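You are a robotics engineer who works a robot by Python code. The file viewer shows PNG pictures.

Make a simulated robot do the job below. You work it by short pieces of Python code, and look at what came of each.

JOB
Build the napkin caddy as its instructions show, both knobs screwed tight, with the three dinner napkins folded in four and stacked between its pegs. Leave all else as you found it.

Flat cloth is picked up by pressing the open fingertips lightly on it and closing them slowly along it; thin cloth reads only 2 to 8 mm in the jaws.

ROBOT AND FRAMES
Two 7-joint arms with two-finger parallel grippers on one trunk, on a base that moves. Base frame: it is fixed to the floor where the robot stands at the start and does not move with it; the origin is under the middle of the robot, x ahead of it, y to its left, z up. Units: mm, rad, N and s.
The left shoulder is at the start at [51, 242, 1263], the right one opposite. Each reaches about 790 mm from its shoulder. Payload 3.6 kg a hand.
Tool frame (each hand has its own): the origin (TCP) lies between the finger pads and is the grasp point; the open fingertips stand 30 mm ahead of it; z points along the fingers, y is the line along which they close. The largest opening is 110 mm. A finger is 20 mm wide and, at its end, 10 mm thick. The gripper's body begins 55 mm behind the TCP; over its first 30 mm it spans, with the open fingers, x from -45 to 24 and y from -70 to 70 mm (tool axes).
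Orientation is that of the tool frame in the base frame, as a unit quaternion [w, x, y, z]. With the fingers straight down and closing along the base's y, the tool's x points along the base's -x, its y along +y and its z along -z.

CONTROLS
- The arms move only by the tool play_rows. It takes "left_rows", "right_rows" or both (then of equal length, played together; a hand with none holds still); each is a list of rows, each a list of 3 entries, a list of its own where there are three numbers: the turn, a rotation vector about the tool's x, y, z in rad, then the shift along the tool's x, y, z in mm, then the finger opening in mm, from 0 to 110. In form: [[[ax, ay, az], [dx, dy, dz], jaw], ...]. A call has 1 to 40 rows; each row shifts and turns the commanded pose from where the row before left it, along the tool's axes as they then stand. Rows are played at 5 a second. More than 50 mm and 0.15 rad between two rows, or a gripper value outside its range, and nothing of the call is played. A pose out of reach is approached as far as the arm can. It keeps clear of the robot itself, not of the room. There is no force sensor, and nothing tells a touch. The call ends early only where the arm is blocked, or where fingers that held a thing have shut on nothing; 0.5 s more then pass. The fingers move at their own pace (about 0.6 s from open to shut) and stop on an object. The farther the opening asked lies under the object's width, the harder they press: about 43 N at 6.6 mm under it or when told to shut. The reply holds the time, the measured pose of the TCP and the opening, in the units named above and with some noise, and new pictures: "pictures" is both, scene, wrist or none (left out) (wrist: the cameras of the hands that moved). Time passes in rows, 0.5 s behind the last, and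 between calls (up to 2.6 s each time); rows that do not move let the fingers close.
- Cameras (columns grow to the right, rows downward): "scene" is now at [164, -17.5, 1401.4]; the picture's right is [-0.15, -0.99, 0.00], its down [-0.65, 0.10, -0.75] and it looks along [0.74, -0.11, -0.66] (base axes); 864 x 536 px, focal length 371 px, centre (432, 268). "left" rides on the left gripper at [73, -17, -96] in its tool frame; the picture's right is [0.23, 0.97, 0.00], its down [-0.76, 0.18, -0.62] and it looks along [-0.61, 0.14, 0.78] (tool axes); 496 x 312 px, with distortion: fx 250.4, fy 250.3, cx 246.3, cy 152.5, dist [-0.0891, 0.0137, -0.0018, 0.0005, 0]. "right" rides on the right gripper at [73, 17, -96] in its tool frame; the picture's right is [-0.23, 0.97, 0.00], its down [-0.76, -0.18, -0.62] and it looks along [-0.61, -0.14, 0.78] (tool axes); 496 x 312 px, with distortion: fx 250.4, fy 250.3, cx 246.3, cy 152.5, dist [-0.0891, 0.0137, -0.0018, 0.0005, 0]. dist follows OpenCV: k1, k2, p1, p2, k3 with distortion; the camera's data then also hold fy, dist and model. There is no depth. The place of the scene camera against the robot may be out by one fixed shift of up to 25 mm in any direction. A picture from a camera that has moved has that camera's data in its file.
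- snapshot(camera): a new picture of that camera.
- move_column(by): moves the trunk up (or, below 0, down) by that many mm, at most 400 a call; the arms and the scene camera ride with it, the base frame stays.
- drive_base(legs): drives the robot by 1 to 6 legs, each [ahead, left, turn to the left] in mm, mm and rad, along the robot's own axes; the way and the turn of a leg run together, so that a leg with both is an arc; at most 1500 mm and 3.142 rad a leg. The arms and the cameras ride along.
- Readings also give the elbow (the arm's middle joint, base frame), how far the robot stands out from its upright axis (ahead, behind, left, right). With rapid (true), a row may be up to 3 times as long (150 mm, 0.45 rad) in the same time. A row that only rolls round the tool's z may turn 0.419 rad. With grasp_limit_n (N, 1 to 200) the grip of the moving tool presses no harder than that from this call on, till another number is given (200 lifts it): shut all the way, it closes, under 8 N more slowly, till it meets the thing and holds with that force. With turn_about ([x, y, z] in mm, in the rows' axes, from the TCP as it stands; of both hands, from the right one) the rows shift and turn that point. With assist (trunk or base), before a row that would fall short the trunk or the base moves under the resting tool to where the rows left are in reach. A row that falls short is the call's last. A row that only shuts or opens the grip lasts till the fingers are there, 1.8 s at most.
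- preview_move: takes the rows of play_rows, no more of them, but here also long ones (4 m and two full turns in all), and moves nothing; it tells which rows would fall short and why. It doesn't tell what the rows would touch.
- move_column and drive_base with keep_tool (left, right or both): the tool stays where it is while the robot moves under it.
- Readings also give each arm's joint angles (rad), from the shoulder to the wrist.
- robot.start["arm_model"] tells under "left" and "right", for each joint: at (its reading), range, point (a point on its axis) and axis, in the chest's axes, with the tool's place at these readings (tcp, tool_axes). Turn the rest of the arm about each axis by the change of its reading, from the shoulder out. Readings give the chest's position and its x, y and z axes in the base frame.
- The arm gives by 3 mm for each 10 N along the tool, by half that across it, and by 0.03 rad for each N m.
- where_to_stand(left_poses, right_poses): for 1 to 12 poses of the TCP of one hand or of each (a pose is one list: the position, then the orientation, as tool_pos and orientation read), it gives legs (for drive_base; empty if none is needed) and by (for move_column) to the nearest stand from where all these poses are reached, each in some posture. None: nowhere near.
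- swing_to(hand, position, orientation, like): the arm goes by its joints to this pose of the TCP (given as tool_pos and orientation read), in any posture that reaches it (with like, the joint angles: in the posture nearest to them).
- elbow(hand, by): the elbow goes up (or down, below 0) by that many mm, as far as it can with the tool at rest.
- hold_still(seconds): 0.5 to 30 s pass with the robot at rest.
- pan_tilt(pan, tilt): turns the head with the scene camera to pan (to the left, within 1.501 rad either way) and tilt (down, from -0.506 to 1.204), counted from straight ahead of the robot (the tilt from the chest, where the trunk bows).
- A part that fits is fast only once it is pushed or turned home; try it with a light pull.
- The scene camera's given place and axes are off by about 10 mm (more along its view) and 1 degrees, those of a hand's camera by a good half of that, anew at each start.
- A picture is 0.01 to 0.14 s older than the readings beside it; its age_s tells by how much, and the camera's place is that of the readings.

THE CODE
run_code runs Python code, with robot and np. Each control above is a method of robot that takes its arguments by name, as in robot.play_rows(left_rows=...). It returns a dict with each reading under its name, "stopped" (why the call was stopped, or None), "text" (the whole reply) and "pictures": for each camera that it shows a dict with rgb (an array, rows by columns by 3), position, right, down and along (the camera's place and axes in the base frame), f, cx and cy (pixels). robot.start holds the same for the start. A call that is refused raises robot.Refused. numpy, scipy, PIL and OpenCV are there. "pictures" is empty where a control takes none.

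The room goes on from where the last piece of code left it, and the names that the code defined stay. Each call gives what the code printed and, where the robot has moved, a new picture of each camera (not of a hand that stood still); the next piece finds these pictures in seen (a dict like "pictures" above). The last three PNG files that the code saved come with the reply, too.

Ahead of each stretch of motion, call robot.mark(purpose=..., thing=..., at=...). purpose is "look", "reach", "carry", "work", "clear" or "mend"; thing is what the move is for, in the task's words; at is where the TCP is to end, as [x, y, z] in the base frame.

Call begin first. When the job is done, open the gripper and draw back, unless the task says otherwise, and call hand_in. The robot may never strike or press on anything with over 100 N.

Request:
begin()

```text
The code runs in /workdir/runs/start0.
time_s: 0.0
left_tool_pos: [502.6, 208.5, 1057.1]
left_orientation: [-0.001, 0.004, 1.0, 0.001]
left_opening: 109.9
left_joint angles: [1.367, 0.668, -1.203, 1.637, 2.131, -2.204, 1.677]
left_elbow: [305.0, 414.0, 1197.7]
right_tool_pos: [361.6, -192.1, 1143.7]
right_orientation: [-0.001, 0.003, 1.0, 0.001]
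right_opening: 109.9
right_joint angles: [1.705, 0.874, -1.368, 2.211, -2.155, 2.166, -2.536]
right_elbow: [273.0, -463.0, 1280.0]
trunk travel left (down, up): [-378.0, 385.0]
robot x, y, heading: [0.3, 3.0, 0.006]
stands out: [560.0, 270.0, 490.0, 530.0]
chest position: [31.8, -0.0, 1264.5]
chest axes: [[0.9962, 0.0, -0.0872], [0.0, 1.0, 0.0], [0.0872, 0.0, 0.9962]]
head pan, tilt: [-0.154, 0.719]
at 0 s; pictures: scene, right, left
```

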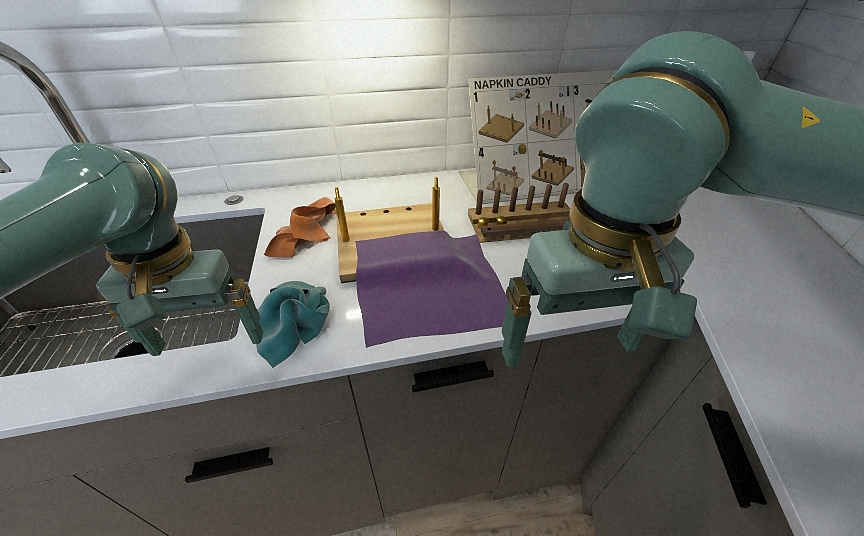

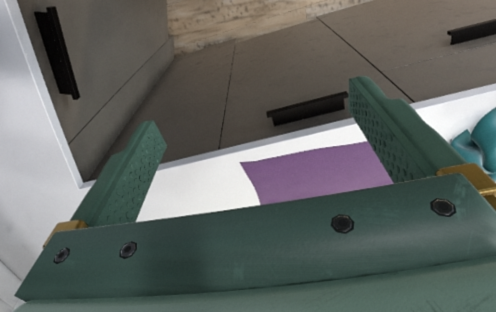

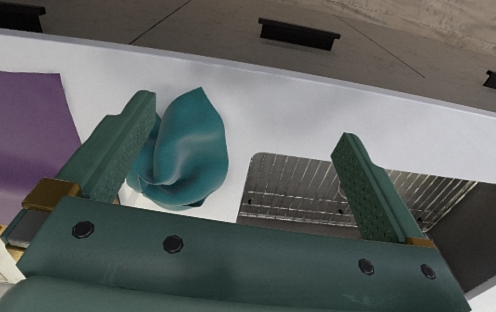

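```python
from PIL import Image
import cv2, json
print(robot.start.keys())
print(robot.start['text'] if 'text' in robot.start else '')
print(json.dumps(robot.start['arm_model'],default=lambda o: np.asarray(o).tolist()))
for k,p in robot.start['pictures'].items():
    print(k,{a:b for a,b in p.items() if a!='rgb'})
im=Image.fromarray(robot.start['pictures']['scene']['rgb'])
im.crop((440,50,680,260)).resize((1200,1050),Image.LANCZOS).save('a.png')
im.crop((230,150,560,380)).resize((1320,920),Image.LANCZOS).save('b.png')
print([m for m in dir(robot) if not m.startswith('_')])
```

```text
dict_keys(['stopped', 'text', 'time_s', 'left_tool_pos', 'left_orientation', 'left_opening', 'left_joint angles', 'left_elbow', 'right_tool_pos', 'right_orientation', 'right_opening', 'right_joint angles', 'right_elbow', 'trunk travel left (down, up)', 'robot x, y, heading', 'stands out', 'chest position', 'chest axes', 'head pan, tilt', 'pictures', 'arm_model'])
time_s: 0.0
left_tool_pos: [502.6, 208.5, 1057.1]
left_orientation: [-0.001, 0.004, 1.0, 0.001]
left_opening: 109.9
left_joint angles: [1.367, 0.668, -1.203, 1.637, 2.131, -2.204, 1.677]
left_elbow: [305.0, 414.0, 1197.7]
right_tool_pos: [361.6, -192.1, 1143.7]
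right_orientation: [-0.001, 0.003, 1.0, 0.001]
right_opening: 109.9
right_joint angles: [1.705, 0.874, -1.368, 2.211, -2.155, 2.166, -2.536]
right_elbow: [273.0, -463.0, 1280.0]
trunk travel left (down, up): [-378.0, 385.0]
robot x, y, heading: [0.3, 3.0, 0.006]
stands out: [560.0, 270.0, 490.0, 530.0]
chest position: [31.8, -0.0, 1264.5]
chest axes: [[0.9962, 0.0, -0.0872], [0.0, 1.0, 0.0], [0.0872, 0.0, 0.9962]]
head pan, tilt: [-0.154, 0.719]
{"left": {"at": [1.36677, 0.66916, -1.20323, 1.63747, 2.13175, -2.20453, 1.67744], "range": [[-1.15192, 2.96706], [-0.40143, 2.56563], [-2.56563, 2.56563], [0.03491, 2.51327], [-2.86234, 2.86234], [-2.86234, 2.86234], [-3.00197, 3.00197]], "point": [[19.4, 173.7, 0.2], [19.4, 241.7, 0.2], [91.2, 299.8, -14.6], [277.7, 413.9, -42.4], [355.4, 359.4, -24.0], [470.3, 208.3, 24.0], [475.1, 208.4, -30.8]], "axis": [[0.0, -1.0, 0.0], [0.2022, 0.0, 0.9793], [-0.7681, -0.6203, 0.1586], [0.0296, -0.2818, -0.959], [-0.587, 0.7716, -0.2449], [-0.9004, 0.0977, 0.4239], [-0.0866, -0.0009, 0.9962]], "slides": [false, false, false, false, false, false, false], "tcp": [486.8, 208.5, -165.3], "tool_axes": [[-0.9962, 0.0071, -0.0866], [0.0069, 1.0, 0.0015], [0.0866, 0.0009, -0.9962]]}, "right": {"at": [1.70588, 0.87406, -1.36851, 2.21186, -2.15531, 2.16508, -2.53684], "range": [[-1.15192, 2.96706], [-0.40143, 2.56563], [-2.56563, 2.56563], [0.03491, 2.51327], [-2.86234, 2.86234], [-2.86234, 2.86234], [-3.00197, 3.00197]], "point": [[19.4, -173.7, 0.2], [19.4, -241.7, 0.2], [78.9, -313.5, 8.3], [238.7, -462.6, 36.1], [284.0, -380.9, 60.8], [322.1, -192.4, 97.8], [326.8, -192.3, 43.0]], "axis": [[0.0, -1.0, 0.0], [0.1352, 0.0, -0.9908], [0.6359, -0.7669, 0.0868], [-0.2851, -0.1289, 0.9498], [0.1946, 0.9625, 0.1891], [-0.4442, 0.7154, -0.5393], [0.0866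, 0.0019, -0.9962]], "slides": [false, false, false, false, false, false, false], "tcp": [338.5, -192.0, -91.5], "tool_axes": [[-0.9962, 0.0044, -0.0866], [0.0042, 1.0, 0.0023], [0.0866, 0.0019, -0.9962]]}}
scene {'position': array([ 164. ,  -17.5, 1401.4]), 'right': array([-1.526e-01, -9.883e-01,  1.000e-04]), 'down': array([-0.6511,  0.1005, -0.7523]), 'along': array([ 0.7435, -0.1148, -0.6588]), 'f': 370.8, 'cx': 432.0, 'cy': 268.0, 'age_s': 0.033}
right {'position': array([ 288.5, -174.3, 1238.2]), 'right': array([0.2319, 0.9727, 0.0019]), 'down': array([ 0.7628, -0.183 ,  0.6202]), 'along': array([ 0.6037, -0.1424, -0.7844]), 'f': 250.4, 'cx': 246.3, 'cy': 152.5, 'fy': 250.3, 'dist': array([-0.0891,  0.0137, -0.0018,  0.0005,  0.    ]), 'model': 'radial', 'age_s': 0.053}
left {'position': array([ 429.6,  192.6, 1153.4]), 'right': array([-0.2198,  0.9755,  0.0024]), 'down': array([0.7649, 0.1709, 0.621 ]), 'along': array([ 0.6055,  0.1383, -0.7838]), 'f': 250.4, 'cx': 246.3, 'cy': 152.5, 'fy': 250.3, 'dist': array([-0.0891,  0.0137, -0.0018,  0.0005,  0.    ]), 'model': 'radial', 'age_s': 0.023}
['Refused', 'start']
at 0 s; pictures: a.png, b.png
```

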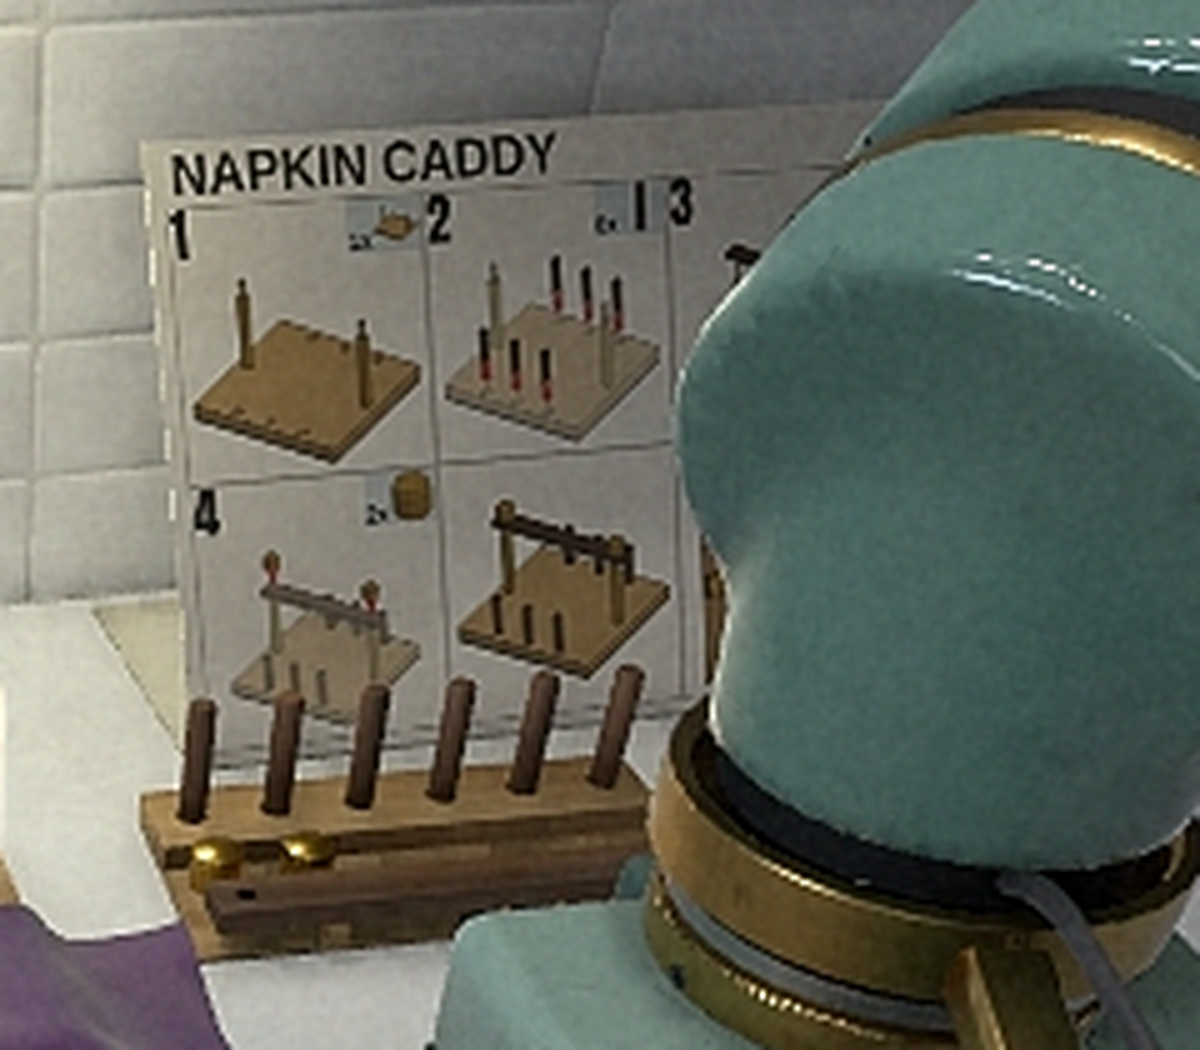

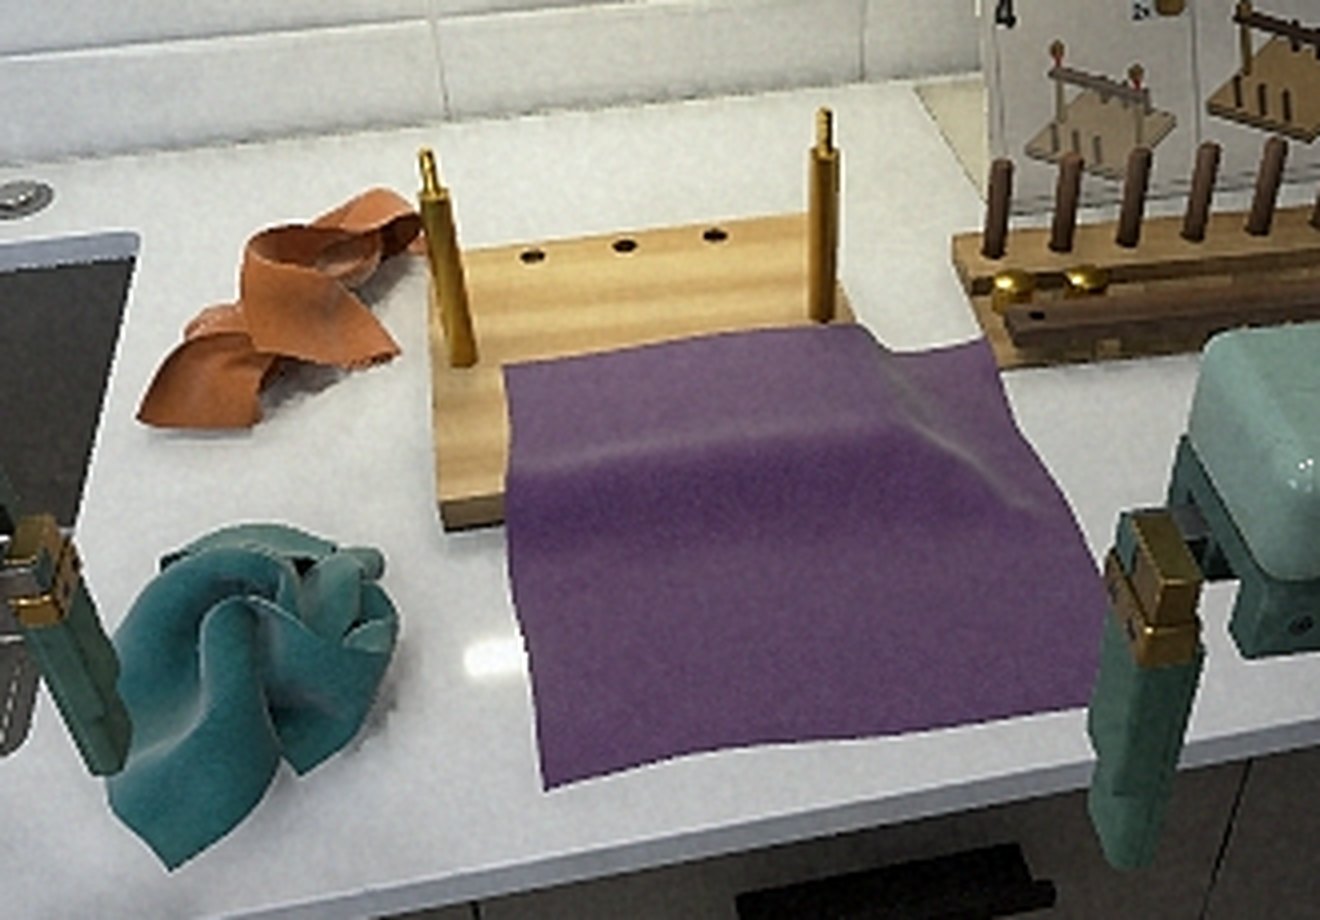

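```python
from scipy.spatial.transform import Rotation as Rot
def ray(p,u,v):
    if 'dist' in p:
        K=np.array([[p['f'],0,p['cx']],[0,p['fy'],p['cy']],[0,0,1]])
        x,y=cv2.undistortPoints(np.array([[[u,v]]],float),K,np.array(p['dist'],float))[0,0]
    else:
        x,y=(u-p['cx'])/p['f'],(v-p['cy'])/p['f']
    d=np.array(p['along'])+x*np.array(p['right'])+y*np.array(p['down'])
    return np.array(p['position'],float),d/np.linalg.norm(d)
def onz(p,u,v,z):
    o,d=ray(p,u,v); return o+d*(z-o[2])/d[2]
def proj(p,P):
    P=np.atleast_2d(np.array(P,float))-np.array(p['position'])
    c=np.stack([P@np.array(p['right']),P@np.array(p['down']),P@np.array(p['along'])],1)
    if 'dist' in p:
        K=np.array([[p['f'],0,p['cx']],[0,p['fy'],p['cy']],[0,0,1]])
        uv=cv2.projectPoints(c,np.zeros(3),np.zeros(3),K,np.array(p['dist'],float))[0][:,0]
    else:
        uv=c[:,:2]/c[:,2:]*p['f']+np.array([p['cx'],p['cy']])
    return uv if len(uv)>1 else uv[0]
def tri(*obs):
    A=np.zeros((3,3));b=np.zeros(3);rs=[]
    for p,u,v in obs:
        o,d=ray(p,u,v);M=np.eye(3)-np.outer(d,d);A+=M;b+=M@o;rs.append((o,d))
    X=np.linalg.solve(A,b)
    return X.round(1),[round(float(np.linalg.norm(np.cross(X-o,d))),1) for o,d in rs]
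def crop(p,box,s,name,grid=True):
    rgb=p['rgb'] if isinstance(p,dict) else p
    im=Image.fromarray(rgb).crop(box); im=im.resize((int(im.width*s),int(im.height*s)),Image.BICUBIC)
    if grid:
        from PIL import ImageDraw
        d=ImageDraw.Draw(im); st=10 if s>=6 else (20 if s>=3 else 50)
        for x in range((box[0]//st+1)*st,box[2],st):
            X=(x-box[0]+.5)*s; d.line([(X,0),(X,8)],fill=(255,0,0)); d.text((X-8,9),str(x),fill=(255,0,0))
        for y in range((box[1]//st+1)*st,box[3],st):
            Y=(y-box[1]+.5)*s; d.line([(0,Y),(8,Y)],fill=(255,0,0)); d.text((10,Y-5),str(y),fill=(255,0,0))
    im.save(name)
S=robot.start['pictures']
print(tri((S['scene'],366,346.5),(S['left'],60,73)))
print(tri((S['scene'],273,367),(S['left'],202,86)))
print(tri((S['scene'],412,374),(S['right'],347,92)))
crop(S['left'],(0,0,496,312),3,'a.png');crop(S['right'],(0,0,496,312),3,'b.png');crop(S['scene'],(0,0,864,536),2,'c.png')
```

```text
(array([548.7,  30.4, 913.9]), [6.2, 6.2])
(array([538.2, 174.5, 904.7]), [6.7, 6.7])
(array([519.4, -40.8, 834.9]), [9.7, 9.7])
at 0 s; pictures: a.png, b.png, c.png
```

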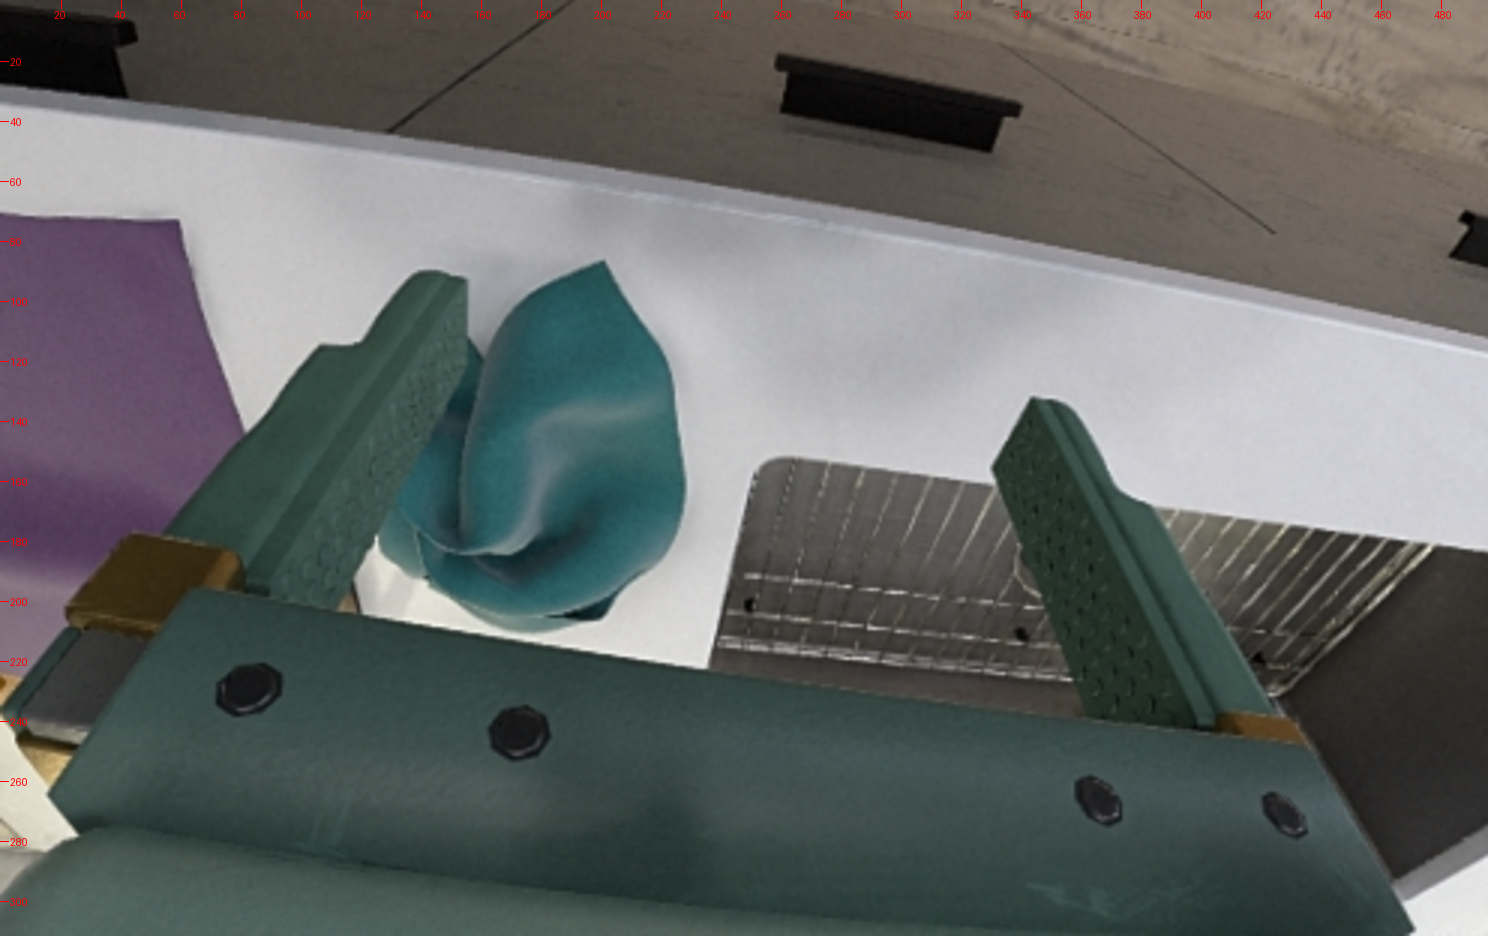

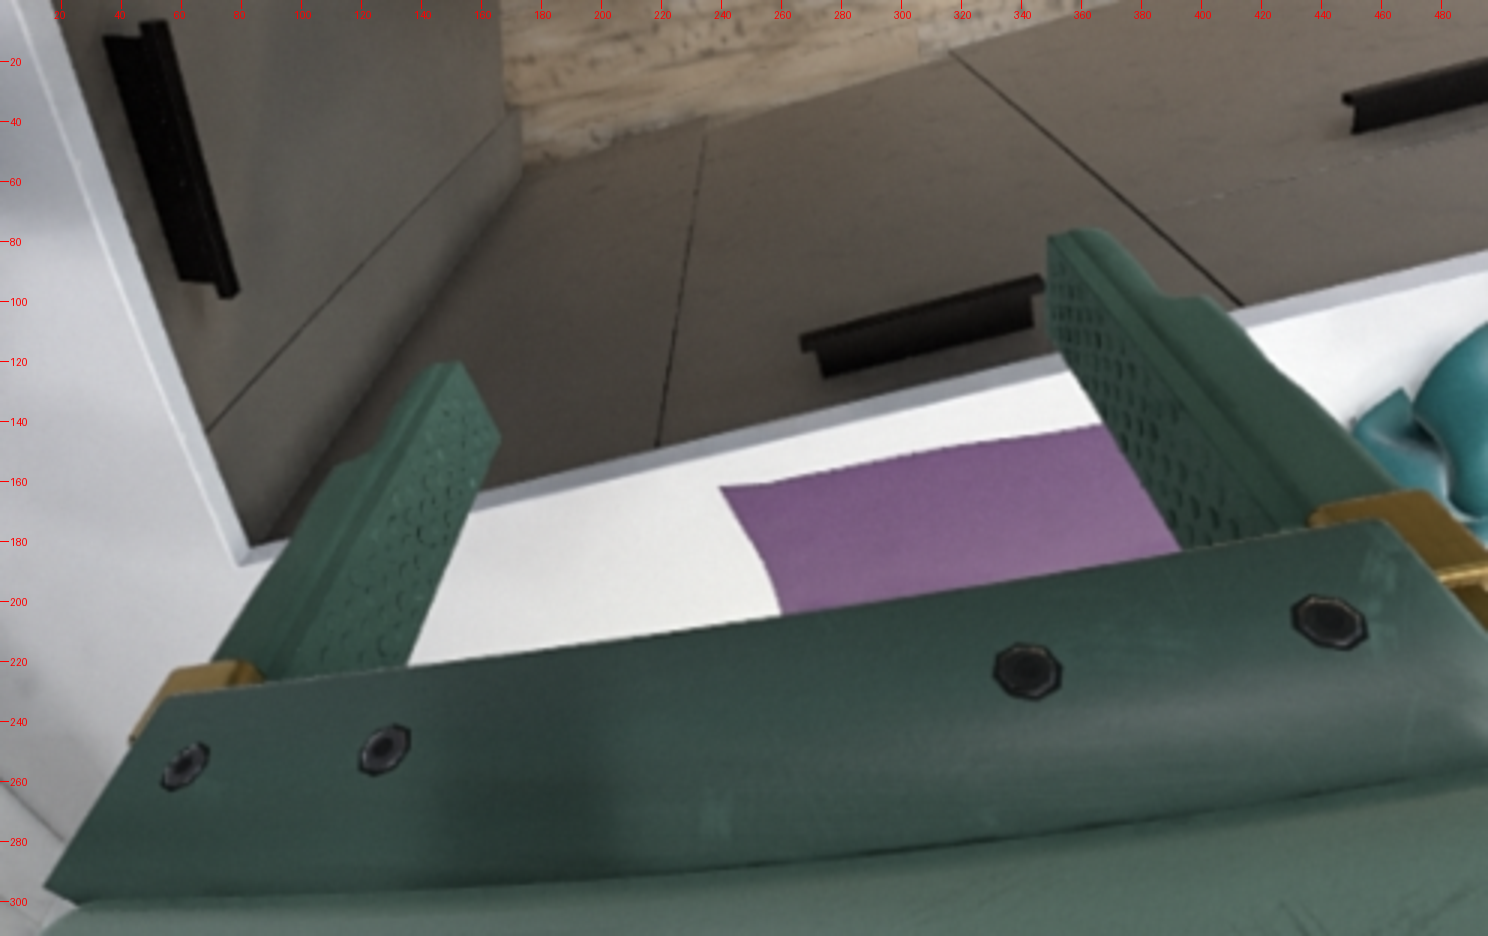

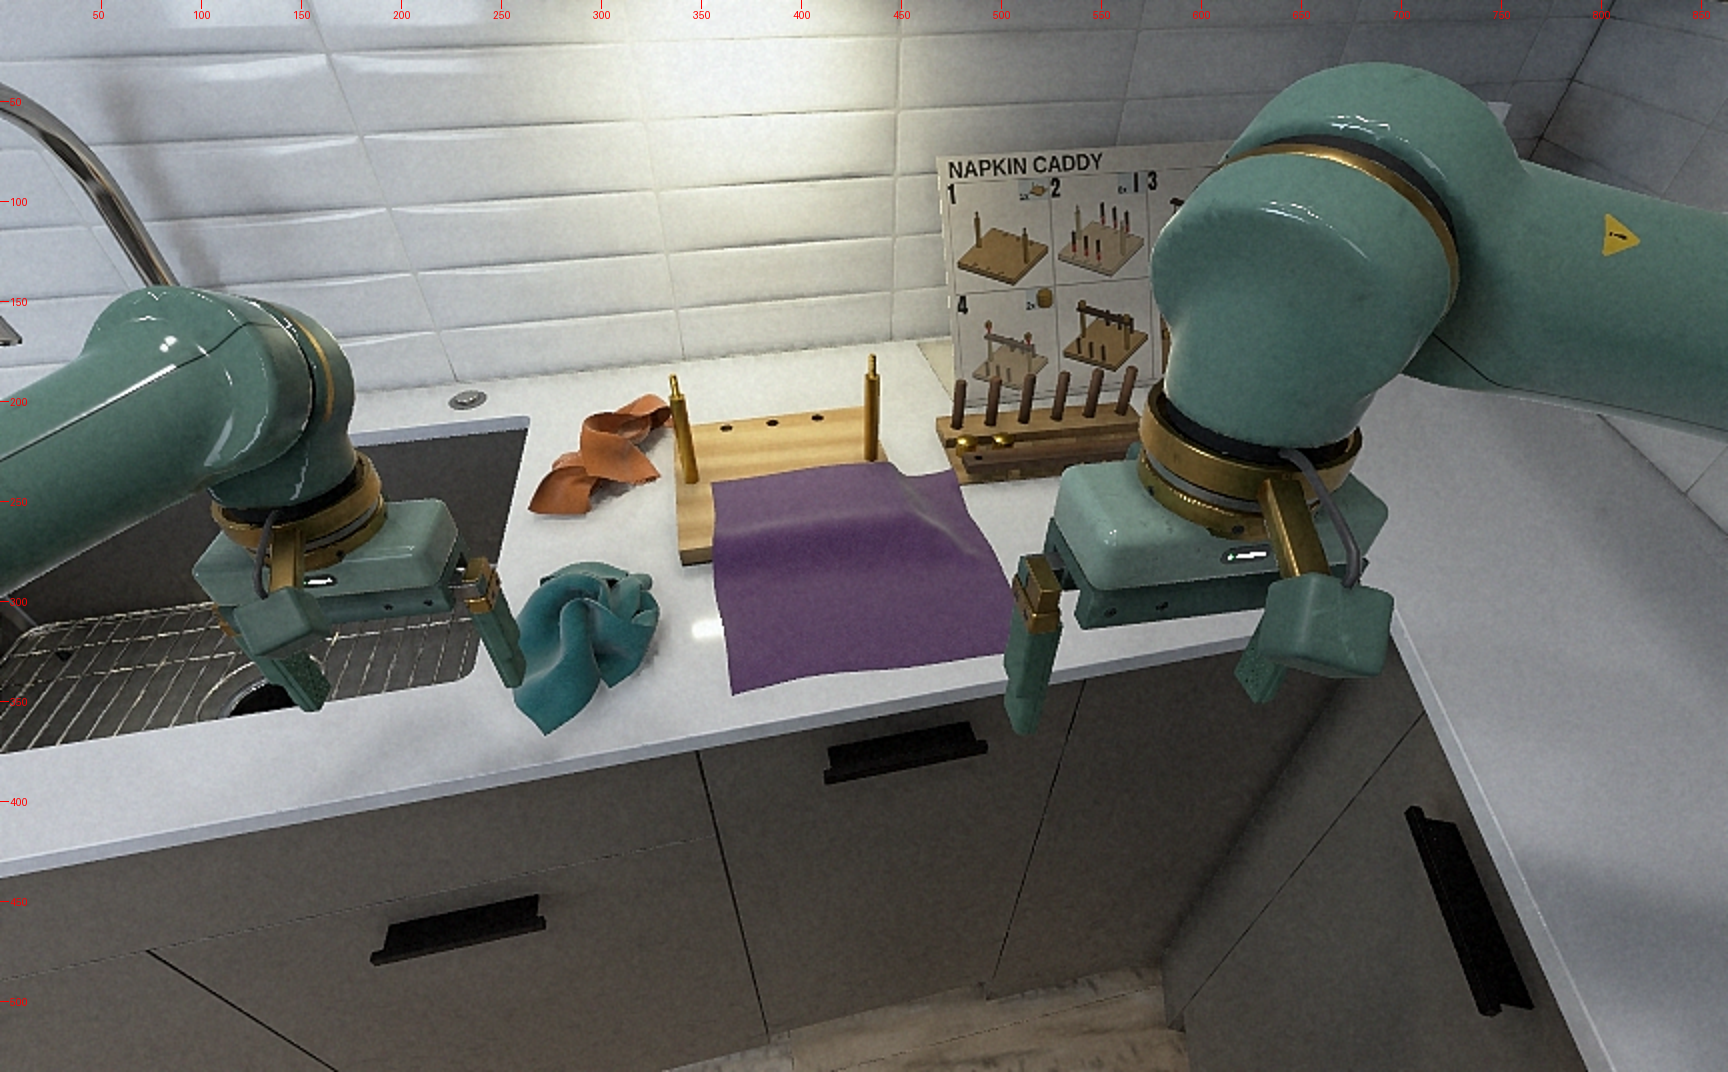

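```python
def topdown(p,z,xr,yr,s,name,extra=None,grid=50):
    xs=np.arange(xr[1],xr[0],-1/s); ys=np.arange(yr[1],yr[0],-1/s)
    X,Y=np.meshgrid(xs,ys,indexing='ij')
    P=np.stack([X,Y,np.full_like(X,z)],-1).reshape(-1,3)
    Q=P-np.array(p['position']); c=np.stack([Q@np.array(p['right']),Q@np.array(p['down']),Q@np.array(p['along'])],1)
    x=c[:,0]/c[:,2];y=c[:,1]/c[:,2]; bad=c[:,2]<=0
    if 'dist' in p:
        k1,k2,p1,p2,k3=p['dist'];r2=x*x+y*y;f=1+k1*r2+k2*r2*r2; bad|=r2>2.2
        x,y=x*f+2*p1*x*y+p2*(r2+2*x*x),y*f+p1*(r2+2*y*y)+2*p2*x*y
    u=(x*p['f']+p['cx']);v=(y*p.get('fy',p['f'])+p['cy']);u[bad]=-10
    out=cv2.remap(p['rgb'],u.reshape(X.shape).astype(np.float32),v.reshape(X.shape).astype(np.float32),cv2.INTER_CUBIC)
    raw=out.copy()
    if grid:
        ov=out.copy()
        for gx in range(int(np.ceil(xr[0]/grid))*grid,int(xr[1]),grid):
            r=int(round((xr[1]-gx)*s)); cv2.line(ov,(0,r),(out.shape[1],r),(255,0,0),1); cv2.putText(out,str(gx),(2,r-2),0,0.45,(255,0,0),1);cv2.putText(ov,str(gx),(2,r-2),0,0.45,(255,0,0),1)
        for gy in range(int(np.ceil(yr[0]/grid))*grid,int(yr[1]),grid):
            cc=int(round((yr[1]-gy)*s)); cv2.line(ov,(cc,0),(cc,out.shape[0]),(255,0,0),1); cv2.putText(out,str(gy),(cc+2,12),0,0.45,(255,0,0),1);cv2.putText(ov,str(gy),(cc+2,12),0,0.45,(255,0,0),1)
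        out=cv2.addWeighted(out,0.7,ov,0.3,0)
    if extra is not None:
        for e in extra: cv2.circle(out,(int(round((yr[1]-e[1])*s)),int(round((xr[1]-e[0])*s))),3,(0,255,0),-1)
    if name: Image.fromarray(out).save(name)
    return raw
_=topdown(S['scene'],910,(200,1200),(-900,600),1,'a.png')
```

```text
at 0 s; pictures: a.png
```

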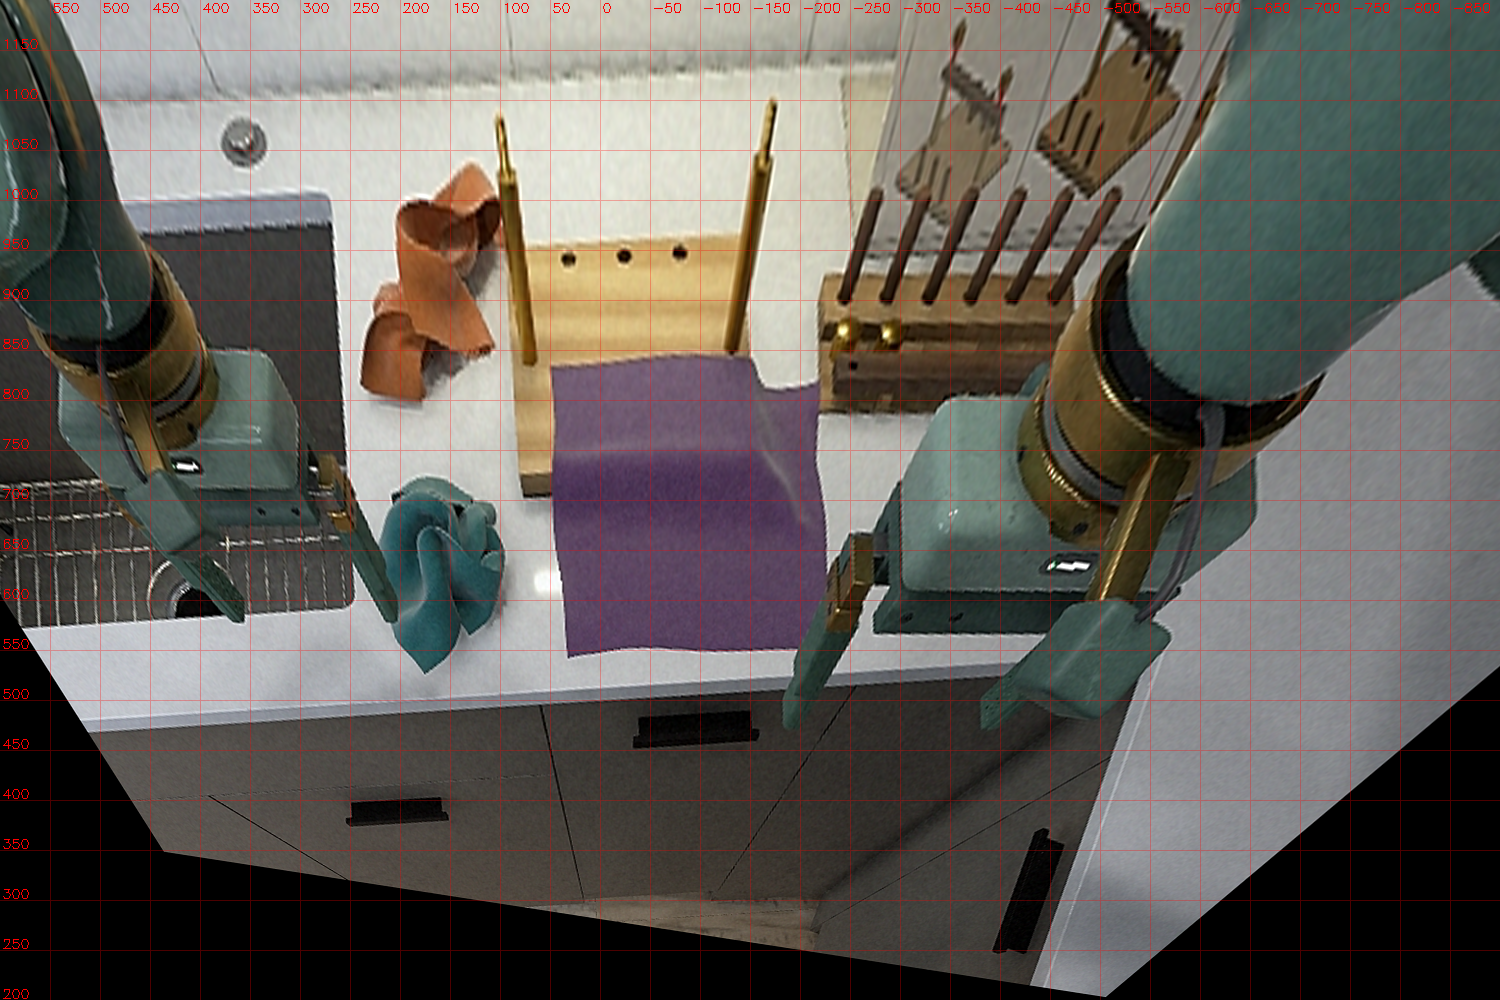

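```python
def q2R(q): return Rot.from_quat([q[1],q[2],q[3],q[0]])
def R2q(R):
    x,y,z,w=R.as_quat(); return [float(w),float(x),float(y),float(z)]
RD=Rot.from_matrix(np.diag([-1.,1,-1]))
def ori(yaw=0,pitch=0,roll=0):
    # yaw about base z; pitch>0: fingers lean forward (away from the robot); roll>0: fingers lean to the left. degrees
    return Rot.from_euler('z',yaw,degrees=True)*Rot.from_euler('y',-pitch,degrees=True)*Rot.from_euler('x',roll,degrees=True)*RD
def pose7(p,R): return [float(a) for a in p]+R2q(R)
for nm,kw in [('rear holes down',dict(right_poses=[pose7([920,y,1000],ori()) for y in (30,-75)])),
              ('rear holes 30',dict(right_poses=[pose7([920,y,1000],ori(0,30)) for y in (30,-75)])),
              ('rear holes+rack 30',dict(right_poses=[pose7([920,y,1000],ori(0,30)) for y in (30,-75)]+[pose7([870,y,1000],ori(0,30)) for y in (-230,-430)])),
              ('posts',dict(right_poses=[pose7([820,y,1080],ori()) for y in (70,-130)])),
              ('purple',dict(right_poses=[pose7([820,-200,945],ori()),pose7([560,-200,945],ori())],left_poses=[pose7([820,40,965],ori()),pose7([560,30,945],ori())])),
              ('orange',dict(left_poses=[pose7([1000,130,945],ori(0,30)),pose7([810,230,945],ori())])),
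             ]:
    try:
        r=robot.where_to_stand(**kw); print(nm,r['text'])
    except Exception as e: print(nm,'ERR',e)
print(onz(S['right'],80,187,910),onz(S['right'],5,5,910),onz(S['right'],340,120,910))
```

```text
rear holes down legs: [[225.0, 0.0, 0.0], [0.0, 0.0, 1.047]]
by: 0.0
rear holes 30 legs: [[225.0, 150.0, 0.0], [0.0, 0.0, 0.262]]
by: -100.0
rear holes+rack 30 legs: [[225.0, 0.0, 0.0], [0.0, 0.0, 0.524]]
by: -100.0
posts legs: [[225.0, 75.0, 0.0], [0.0, 0.0, 0.524]]
by: 0.0
purple legs: [[225.0, -75.0, 0.0]]
by: -300.0
orange legs: [[225.0, -75.0, 0.0], [0.0, 0.0, -0.262]]
by: -300.0
[ 549.47302316 -572.31499503  910.        ] [ 248.13119057 -469.05259047  910.        ] [512.89256186 -79.31325269 910.        ]
at 0 s; pictures: scene
```

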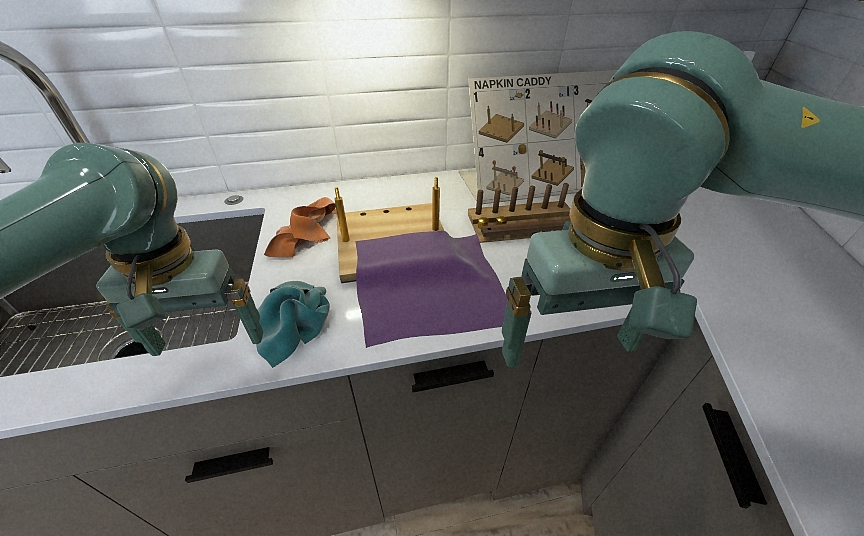

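```python
from scipy.spatial.transform import Slerp
ST={'r':robot.start}
CMD={}
def upd(r):
    if 'left_tool_pos' in r: ST['r']=r
    return r
def meas(h):
    r=ST['r']; return np.array(r[h+'_tool_pos'],float),q2R(r[h+'_orientation']),float(r[h+'_opening'])
def resync(h,jaw=None):
    p,R,j=meas(h); CMD[h]=[p,R,(CMD[h][2] if h in CMD else 110.) if jaw is None else jaw]
for h in('left','right'): resync(h)
def seg(h_state,wps,vmax=40,wmax=0.13):
    # wps: list of dict(p,R,j,n,v); returns list of absolute poses
    p,R,j=h_state; out=[]
    for w in wps:
        p1=np.array(w.get('p',p),float) if w.get('p') is not None else p
        if 'd' in w: p1=p+np.array(w['d'],float)
        R1=w.get('R',R); j1=w.get('j',j)
        ang=(R.inv()*R1).magnitude()
        n=w.get('n') or max(1,int(np.ceil(max(np.linalg.norm(p1-p)/w.get('v',vmax),ang/w.get('w',wmax)))))
        rv=(R.inv()*R1).as_rotvec()
        for i in range(1,n+1):
            t=i/n
            out.append((p+(p1-p)*t,R*Rot.from_rotvec(rv*t),j+(j1-j)*t if not w.get('jnow') else j1))
        p,R,j=p1,R1,j1
    return out
def torows(state,poses):
    p,R,j=state; rows=[]
    for p1,R1,j1 in poses:
        rows.append([[float(a) for a in (R.inv()*R1).as_rotvec()],[float(a) for a in R.inv().apply(p1-p)],float(np.clip(j1,0,110))]); p,R=p1,R1
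    return rows
def show(r):
    for h in('left','right'):
        p,R,j=meas(h)
        print(h,p,'open',j,'err',(p-CMD[h][0]).round(1),'ang %.3f'%(R.inv()*CMD[h][1]).magnitude(),'q',r[h+'_joint angles'])
    print('t',r['time_s'],'stopped',r['stopped'],'chest',r['chest position'])
def playposes(P,quiet=False,preview=False,**kw):
    n=max(len(v) for v in P.values())
    for h in P:
        P[h]=list(P[h])+[P[h][-1] if P[h] else tuple(CMD[h])]*(n-len(P[h]))
    if preview:
        r=robot.preview_move(**{h+'_rows':torows(CMD[h],P[h])[:40] for h in P}); print(r['text']); return r
    for i in range(0,n,40):
        rows={h+'_rows':torows(CMD[h],P[h][i:i+40]) for h in P}
        r=upd(robot.play_rows(**rows,**kw))
        for h in P: CMD[h]=list(P[h][i:i+40][-1])
        if r['stopped']:
            print('STOPPED',r['text']); show(r)
            for h in P: resync(h)
            return r
    if not quiet: show(r)
    return r
def go(left=None,right=None,**kw):
    P={}
    if left is not None: P['left']=seg(CMD['left'],left)
    if right is not None: P['right']=seg(CMD['right'],right)
    return playposes(P,**kw)
def snap(c='scene'):
    r=robot.snapshot(camera=c); return r['pictures'][c]
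robot.mark(purpose='look',thing='instructions',at=[450,-400,1020])
r=go(right=[dict(p=[450,-400,1020],R=ori())])
sc=snap()
crop(sc,(440,50,700,260),5,'a.png')
```

```text
STOPPED time_s: 3.1
left_tool_pos: [502.7, 208.0, 1056.2]
left_orientation: [-0.001, 0.004, 1.0, 0.001]
left_opening: 109.9
left_joint angles: [1.367, 0.668, -1.204, 1.637, 2.131, -2.204, 1.677]
left_elbow: [305.0, 414.0, 1197.7]
right_tool_pos: [448.7, -396.8, 1007.9]
right_orientation: [-0.003, -0.001, 1.0, 0.003]
right_opening: 109.9
right_joint angles: [2.042, 1.112, -2.288, 1.738, -1.848, 1.4, -3.0]
right_elbow: [205.1, -512.1, 1304.1]
right joints allow a turn about the tool's z of: [6.109, 0.0]
trunk travel left (down, up): [-378.0, 385.0]
robot x, y, heading: [0.4, 2.8, 0.006]
stands out: [560.0, 270.0, 490.0, 580.0]
chest position: [31.9, -0.5, 1264.1]
chest axes: [[0.9962, 0.0, -0.0873], [0.0, 1.0, 0.0003], [0.0873, -0.0003, 0.9962]]
head pan, tilt: [-0.154, 0.719]
stopped in row 7 (right hand): the arm was blocked; the commanded pose is now the measured one
left [ 502.7  208.  1056.2] open 109.9 err [ 0.1 -0.5 -0.9] ang 0.000 q [1.367, 0.668, -1.204, 1.637, 2.131, -2.204, 1.677]
right [ 448.7 -396.8 1007.9] open 109.9 err [ -1.3   3.2 -12.1] ang 0.009 q [2.042, 1.112, -2.288, 1.738, -1.848, 1.4, -3.0]
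t 3.1 stopped stopped in row 7 (right hand): the arm was blocked; the commanded pose is now the measured one chest [31.9, -0.5, 1264.1]
at 3 s; pictures: scene, right, a.png
```

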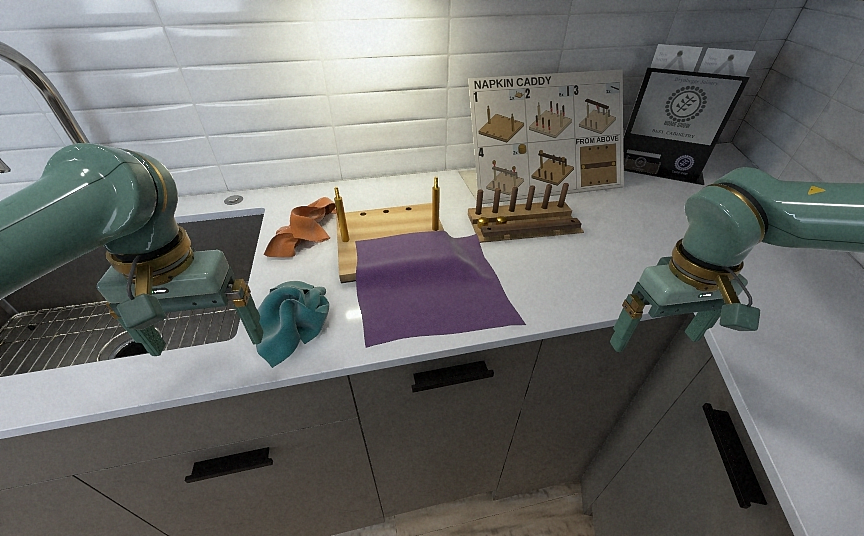

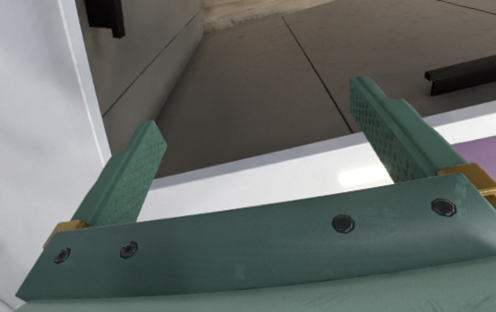

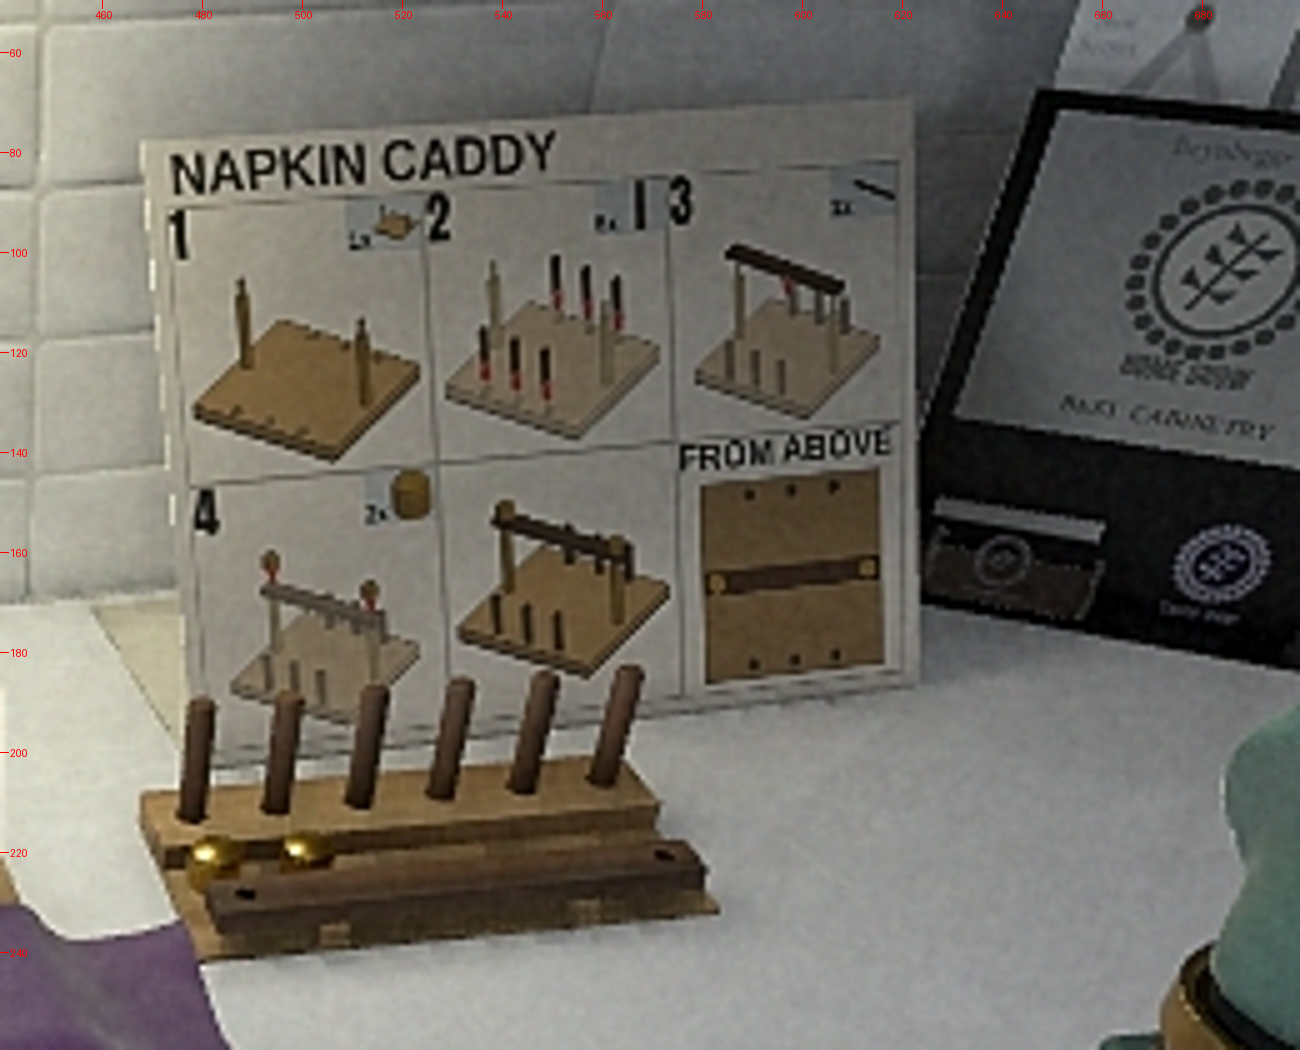

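```python
AM=robot.start['arm_model']
from scipy.optimize import least_squares
def rod(a,t):
    K=np.array([[0,-a[2],a[1]],[a[2],0,-a[0]],[-a[1],a[0],0]]);return np.eye(3)+np.sin(t)*K+(1-np.cos(t))*K@K
ARM={}
for h in AM:
    m=AM[h]; ax=np.array(m['axis'],float); ax/=np.linalg.norm(ax,axis=1)[:,None]
    T=np.array(m['tool_axes'],float).T; u,_,vt=np.linalg.svd(T)
    ARM[h]=dict(ax=ax,pt=np.array(m['point'],float),q0=np.array(m['at']),rng=np.array(m['range']),tcp=np.array(m['tcp']),T=u@vt)
def chest(r=None):
    r=r or ST['r']; A=np.array(r['chest axes'],float).T;u,_,vt=np.linalg.svd(A); return np.array(r['chest position'],float),u@vt
def fk(h,q,ch=None,full=False):
    a=ARM[h]; t,R=ch or chest(); t=t.copy(); pts=[];axs=[]
    for i in range(7):
        pts.append(R@a['pt'][i]+t); axs.append(R@a['ax'][i])
        Ri=rod(a['ax'][i],q[i]-a['q0'][i]); t=t+R@(a['pt'][i]-Ri@a['pt'][i]); R=R@Ri
    p=R@a['tcp']+t
    return (p,R@a['T'],np.array(pts),np.array(axs)) if full else (p,R@a['T'])
def ik(h,p,R,q,ch=None,it=80,center=0.02):
    a=ARM[h]; q=np.array(q,float); Rm=R.as_matrix(); lo=a['rng'][:,0]+.03;hi=a['rng'][:,1]-.03; mid=(lo+hi)/2; half=(hi-lo)/2
    for k in range(it):
        pp,RR,pts,axs=fk(h,q,ch,True)
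        e=np.r_[(np.array(p)-pp)/300,Rot.from_matrix(Rm@RR.T).as_rotvec()]
        J=np.vstack([np.cross(axs,pp-pts).T/300,axs.T])
        Jp=J.T@np.linalg.inv(J@J.T+1e-3*np.eye(6))
        g=-((q-mid)/half)**5*center*5 if k<it-15 else np.zeros(7)
        dq=Jp@e+(np.eye(7)-Jp@J)@g
        dq*=min(1,0.3/ (np.abs(dq).max()+1e-9)); q=np.clip(q+dq,lo,hi)
    pp,RR,pts,axs=fk(h,q,ch,True)
    return q,float(np.linalg.norm(pp-p)),float(Rot.from_matrix(Rm@RR.T).magnitude()),pts[3]
for h in('left','right'):
    print(fk(h,ST['r'][h+'_joint angles'])[0],meas(h)[0])
    pts=ARM[h]['pt']; print(np.linalg.norm(pts[3]-pts[1]),np.linalg.norm(pts[5]-pts[3]),np.linalg.norm(ARM[h]['tcp']-pts[5]))
    q=np.array(ST['r'][h+'_joint angles']);q[3]=0.035; pts=fk(h,q,full=True)[2]; print('max',np.linalg.norm(pts[5]-pts[1]))
c0=chest(); ch=(c0[0]+[215,-40,0],c0[1])
np.set_printoptions(precision=2,suppress=True,linewidth=170)
for h,tg in(('left',[(680,10,940),(820,70,1080)]),('right',[(680,-200,940),(820,-130,1080),(680,-400,940)])):
    for p in tg:
        for yaw in(-90,0,90,180):
            for s in (1,-1):
                best=None
                for q7 in(-2,0,2):
                  for q5 in (-2,0,2):
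                    q=np.array(ST['r'][h+'_joint angles']);q[5]=s*1.8;q[6]=q7;q[4]=q5
                    o=ik(h,p,ori(yaw),q,ch,it=50)
                    if o[1]<2 and o[2]<.02 and np.sign(o[0][5])==s and (best is None or o[3][2]>best[3][2]): best=o
                print(h,p,yaw,s,None if best is None else (best[0],best[3].round()))
```

```text
[ 502.49385193  207.61915983 1056.84515502] [ 502.7  208.  1056.2]
313.3472355071925 289.4392509664161 190.0178412676031
max 600.8858897291277
[ 448.06499253 -397.28401575 1007.93116399] [ 448.7 -396.8 1007.9]
313.33386347472884 289.4313217328077 190.00949976251187
max 600.8576458966808
left (680, 10, 940) -90 1 (array([ 1.83,  0.14, -2.26,  1.52, -1.61,  1.08,  2.52]), array([ 577.,  222., 1298.]))
left (680, 10, 940) -90 -1 (array([ 1.42,  0.31, -1.67,  1.52,  1.85, -1.67,  0.18]), array([ 563.,  268., 1187.]))
left (680, 10, 940) 0 1 (array([ 1.6 ,  0.27, -1.92,  1.52, -2.02,  1.43, -2.28]), array([ 573.,  258., 1234.]))
left (680, 10, 940) 0 -1 (array([ 1.35,  0.31, -1.57,  1.52,  1.82, -1.76,  1.77]), array([ 558.,  269., 1169.]))
left (680, 10, 940) 90 1 (array([ 1.63,  0.26, -1.97,  1.52, -1.97,  1.38, -0.69]), array([ 574.,  254., 1244.]))
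left (680, 10, 940) 90 -1 (array([ 1.93,  0.04, -2.43,  1.52,  2.26, -0.91,  2.97]), array([ 573.,  194., 1326.]))
left (680, 10, 940) 180 1 (array([ 1.91,  0.07, -2.39,  1.52, -1.43,  0.96,  0.94]), array([ 575.,  203., 1319.]))
left (680, 10, 940) 180 -1 (array([ 1.32,  0.31, -1.53,  1.52,  1.81, -1.8 , -1.36]), array([ 555.,  269., 1162.]))
left (820, 70, 1080) -90 1 (array([ 1.84,  0.15, -2.  ,  0.87, -1.67,  1.67,  1.71]), array([ 576.,  220., 1309.]))
left (820, 70, 1080) -90 -1 (array([ 1.64,  0.18, -1.5 ,  0.87,  2.16, -1.97, -0.24]), array([ 578.,  229., 1260.]))
left (820, 70, 1080) 0 1 (array([ 1.24, -0.22, -0.07,  0.87,  1.9 ,  2.77,  2.15]), array([ 556.,  130., 1167.]))
left (820, 70, 1080) 0 -1 (array([ 1.6 ,  0.18, -1.4 ,  0.87,  2.1 , -2.03,  1.36]), array([ 578.,  228., 1250.]))
left (820, 70, 1080) 90 1 (array([ 1.79,  0.17, -1.85,  0.87, -1.84,  1.75, -1.45]), array([ 577.,  225., 1295.]))
left (820, 70, 1080) 90 -1 (array([ 1.72,  0.18, -1.68,  0.87,  2.27, -1.86,  2.84]), array([ 578.,  229., 1278.]))
left (820, 70, 1080) 180 1 (array([ 1.87,  0.13, -2.06,  0.87, -1.6 ,  1.64,  0.14]), array([ 575.,  217., 1314.]))
left (820, 70, 1080) 180 -1 (array([ 1.6 ,  0.18, -1.39,  0.87,  2.1 , -2.04, -1.78]), array([ 578.,  228., 1249.]))
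right (680, -200, 940) -90 1 (array([ 1.78,  0.5 , -2.18,  1.69, -1.84,  1.19, -0.76]), array([ 552., -410., 1282.]))
right (680, -200, 940) -90 -1 (array([ 1.87,  0.44, -2.31,  1.69,  2.  , -1.06,  2.97]), array([ 556., -395., 1304.]))
right (680, -200, 940) 0 1 (array([ 1.68,  0.55, -2.03,  1.69, -1.98,  1.33, -2.37]), array([ 546., -424., 1255.]))
right (680, -200, 940) 0 -1 (array([ 1.53,  0.6 , -1.82,  1.69,  1.86, -1.51,  1.57]), array([ 537., -435., 1220.]))
right (680, -200, 940) 90 1 (array([ 1.93,  0.38, -2.42,  1.69, -1.58,  0.95,  2.42]), array([ 558., -379., 1322.]))
right (680, -200, 940) 90 -1 (array([ 1.64,  0.57, -1.98,  1.69,  1.89, -1.37, -0.04]), array([ 544., -427., 1247.]))
right (680, -200, 940) 180 1 (array([ 2.  ,  0.3 , -2.54,  1.69, -1.43,  0.84,  0.84]), array([ 560., -358., 1340.]))
right (680, -200, 940) 180 -1 (array([ 1.57,  0.59, -1.88,  1.69,  1.87, -1.46, -1.59]), array([ 539., -432., 1230.]))
right (820, -130, 1080) -90 1 (array([ 1.84,  0.08, -2.  ,  0.81, -1.66,  1.68, -1.43]), array([ 577., -282., 1306.]))
right (820, -130, 1080) -90 -1 (array([ 1.76,  0.11, -1.8 ,  0.81,  2.35, -1.79,  2.81]), array([ 578., -289., 1288.]))
right (820, -130, 1080) 0 1 (array([ 1.28, -0.19, -0.24,  0.81,  2.19,  2.67,  2.36]), array([ 560., -216., 1176.]))
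right (820, -130, 1080) 0 -1 (array([ 1.66,  0.12, -1.54,  0.81,  2.18, -1.94,  1.32]), array([ 579., -291., 1264.]))
right (820, -130, 1080) 90 1 (array([ 1.85,  0.08, -2.05,  0.81, -1.6 ,  1.66,  1.71]), array([ 576., -280., 1310.]))
right (820, -130, 1080) 90 -1 (array([ 1.7 ,  0.12, -1.63,  0.81,  2.24, -1.89, -0.28]), array([ 579., -291., 1273.]))
right (820, -130, 1080) 180 1 (array([ 2.  , -0.05, -2.54,  0.81, -1.  ,  1.45,  0.08]), array([ 567., -249., 1345.]))
right (820, -130, 1080) 180 -1 (array([ 1.67,  0.12, -1.56,  0.81,  2.19, -1.93, -1.82]), array([ 579., -291., 1265.]))
right (680, -400, 940) -90 1 (array([ 1.67,  1.01, -2.01,  1.65, -1.98,  1.34, -1.31]), array([ 454., -533., 1252.]))
right (680, -400, 940) -90 -1 (array([ 1.61,  1.03, -1.94,  1.65,  1.9 , -1.38,  2.6 ]), array([ 451., -535., 1244.]))
right (680, -400, 940) 0 1 (array([ 1.67,  1.01, -2.01,  1.65, -1.98,  1.34, -2.88]), array([ 454., -533., 1252.]))
right (680, -400, 940) 0 -1 (array([ 1.47,  1.05, -1.74,  1.65,  1.88, -1.48,  1.06]), array([ 443., -538., 1224.]))
right (680, -400, 940) 90 1 (array([ 1.66,  1.01, -2.01,  1.65, -1.98,  1.35,  1.83]), array([ 453., -533., 1251.]))
right (680, -400, 940) 90 -1 (array([ 1.59,  1.03, -1.9 ,  1.65,  1.9 , -1.4 , -0.53]), array([ 449., -536., 1240.]))
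right (680, -400, 940) 180 1 (array([ 1.68,  1.01, -2.03,  1.65, -1.97,  1.33,  0.27]), array([ 454., -533., 1253.]))
right (680, -400, 940) 180 -1 (array([ 1.55,  1.04, -1.85,  1.65,  1.89, -1.43, -2.09]), array([ 447., -536., 1235.]))
at 3 s; pictures: none, as the robot has not moved
```

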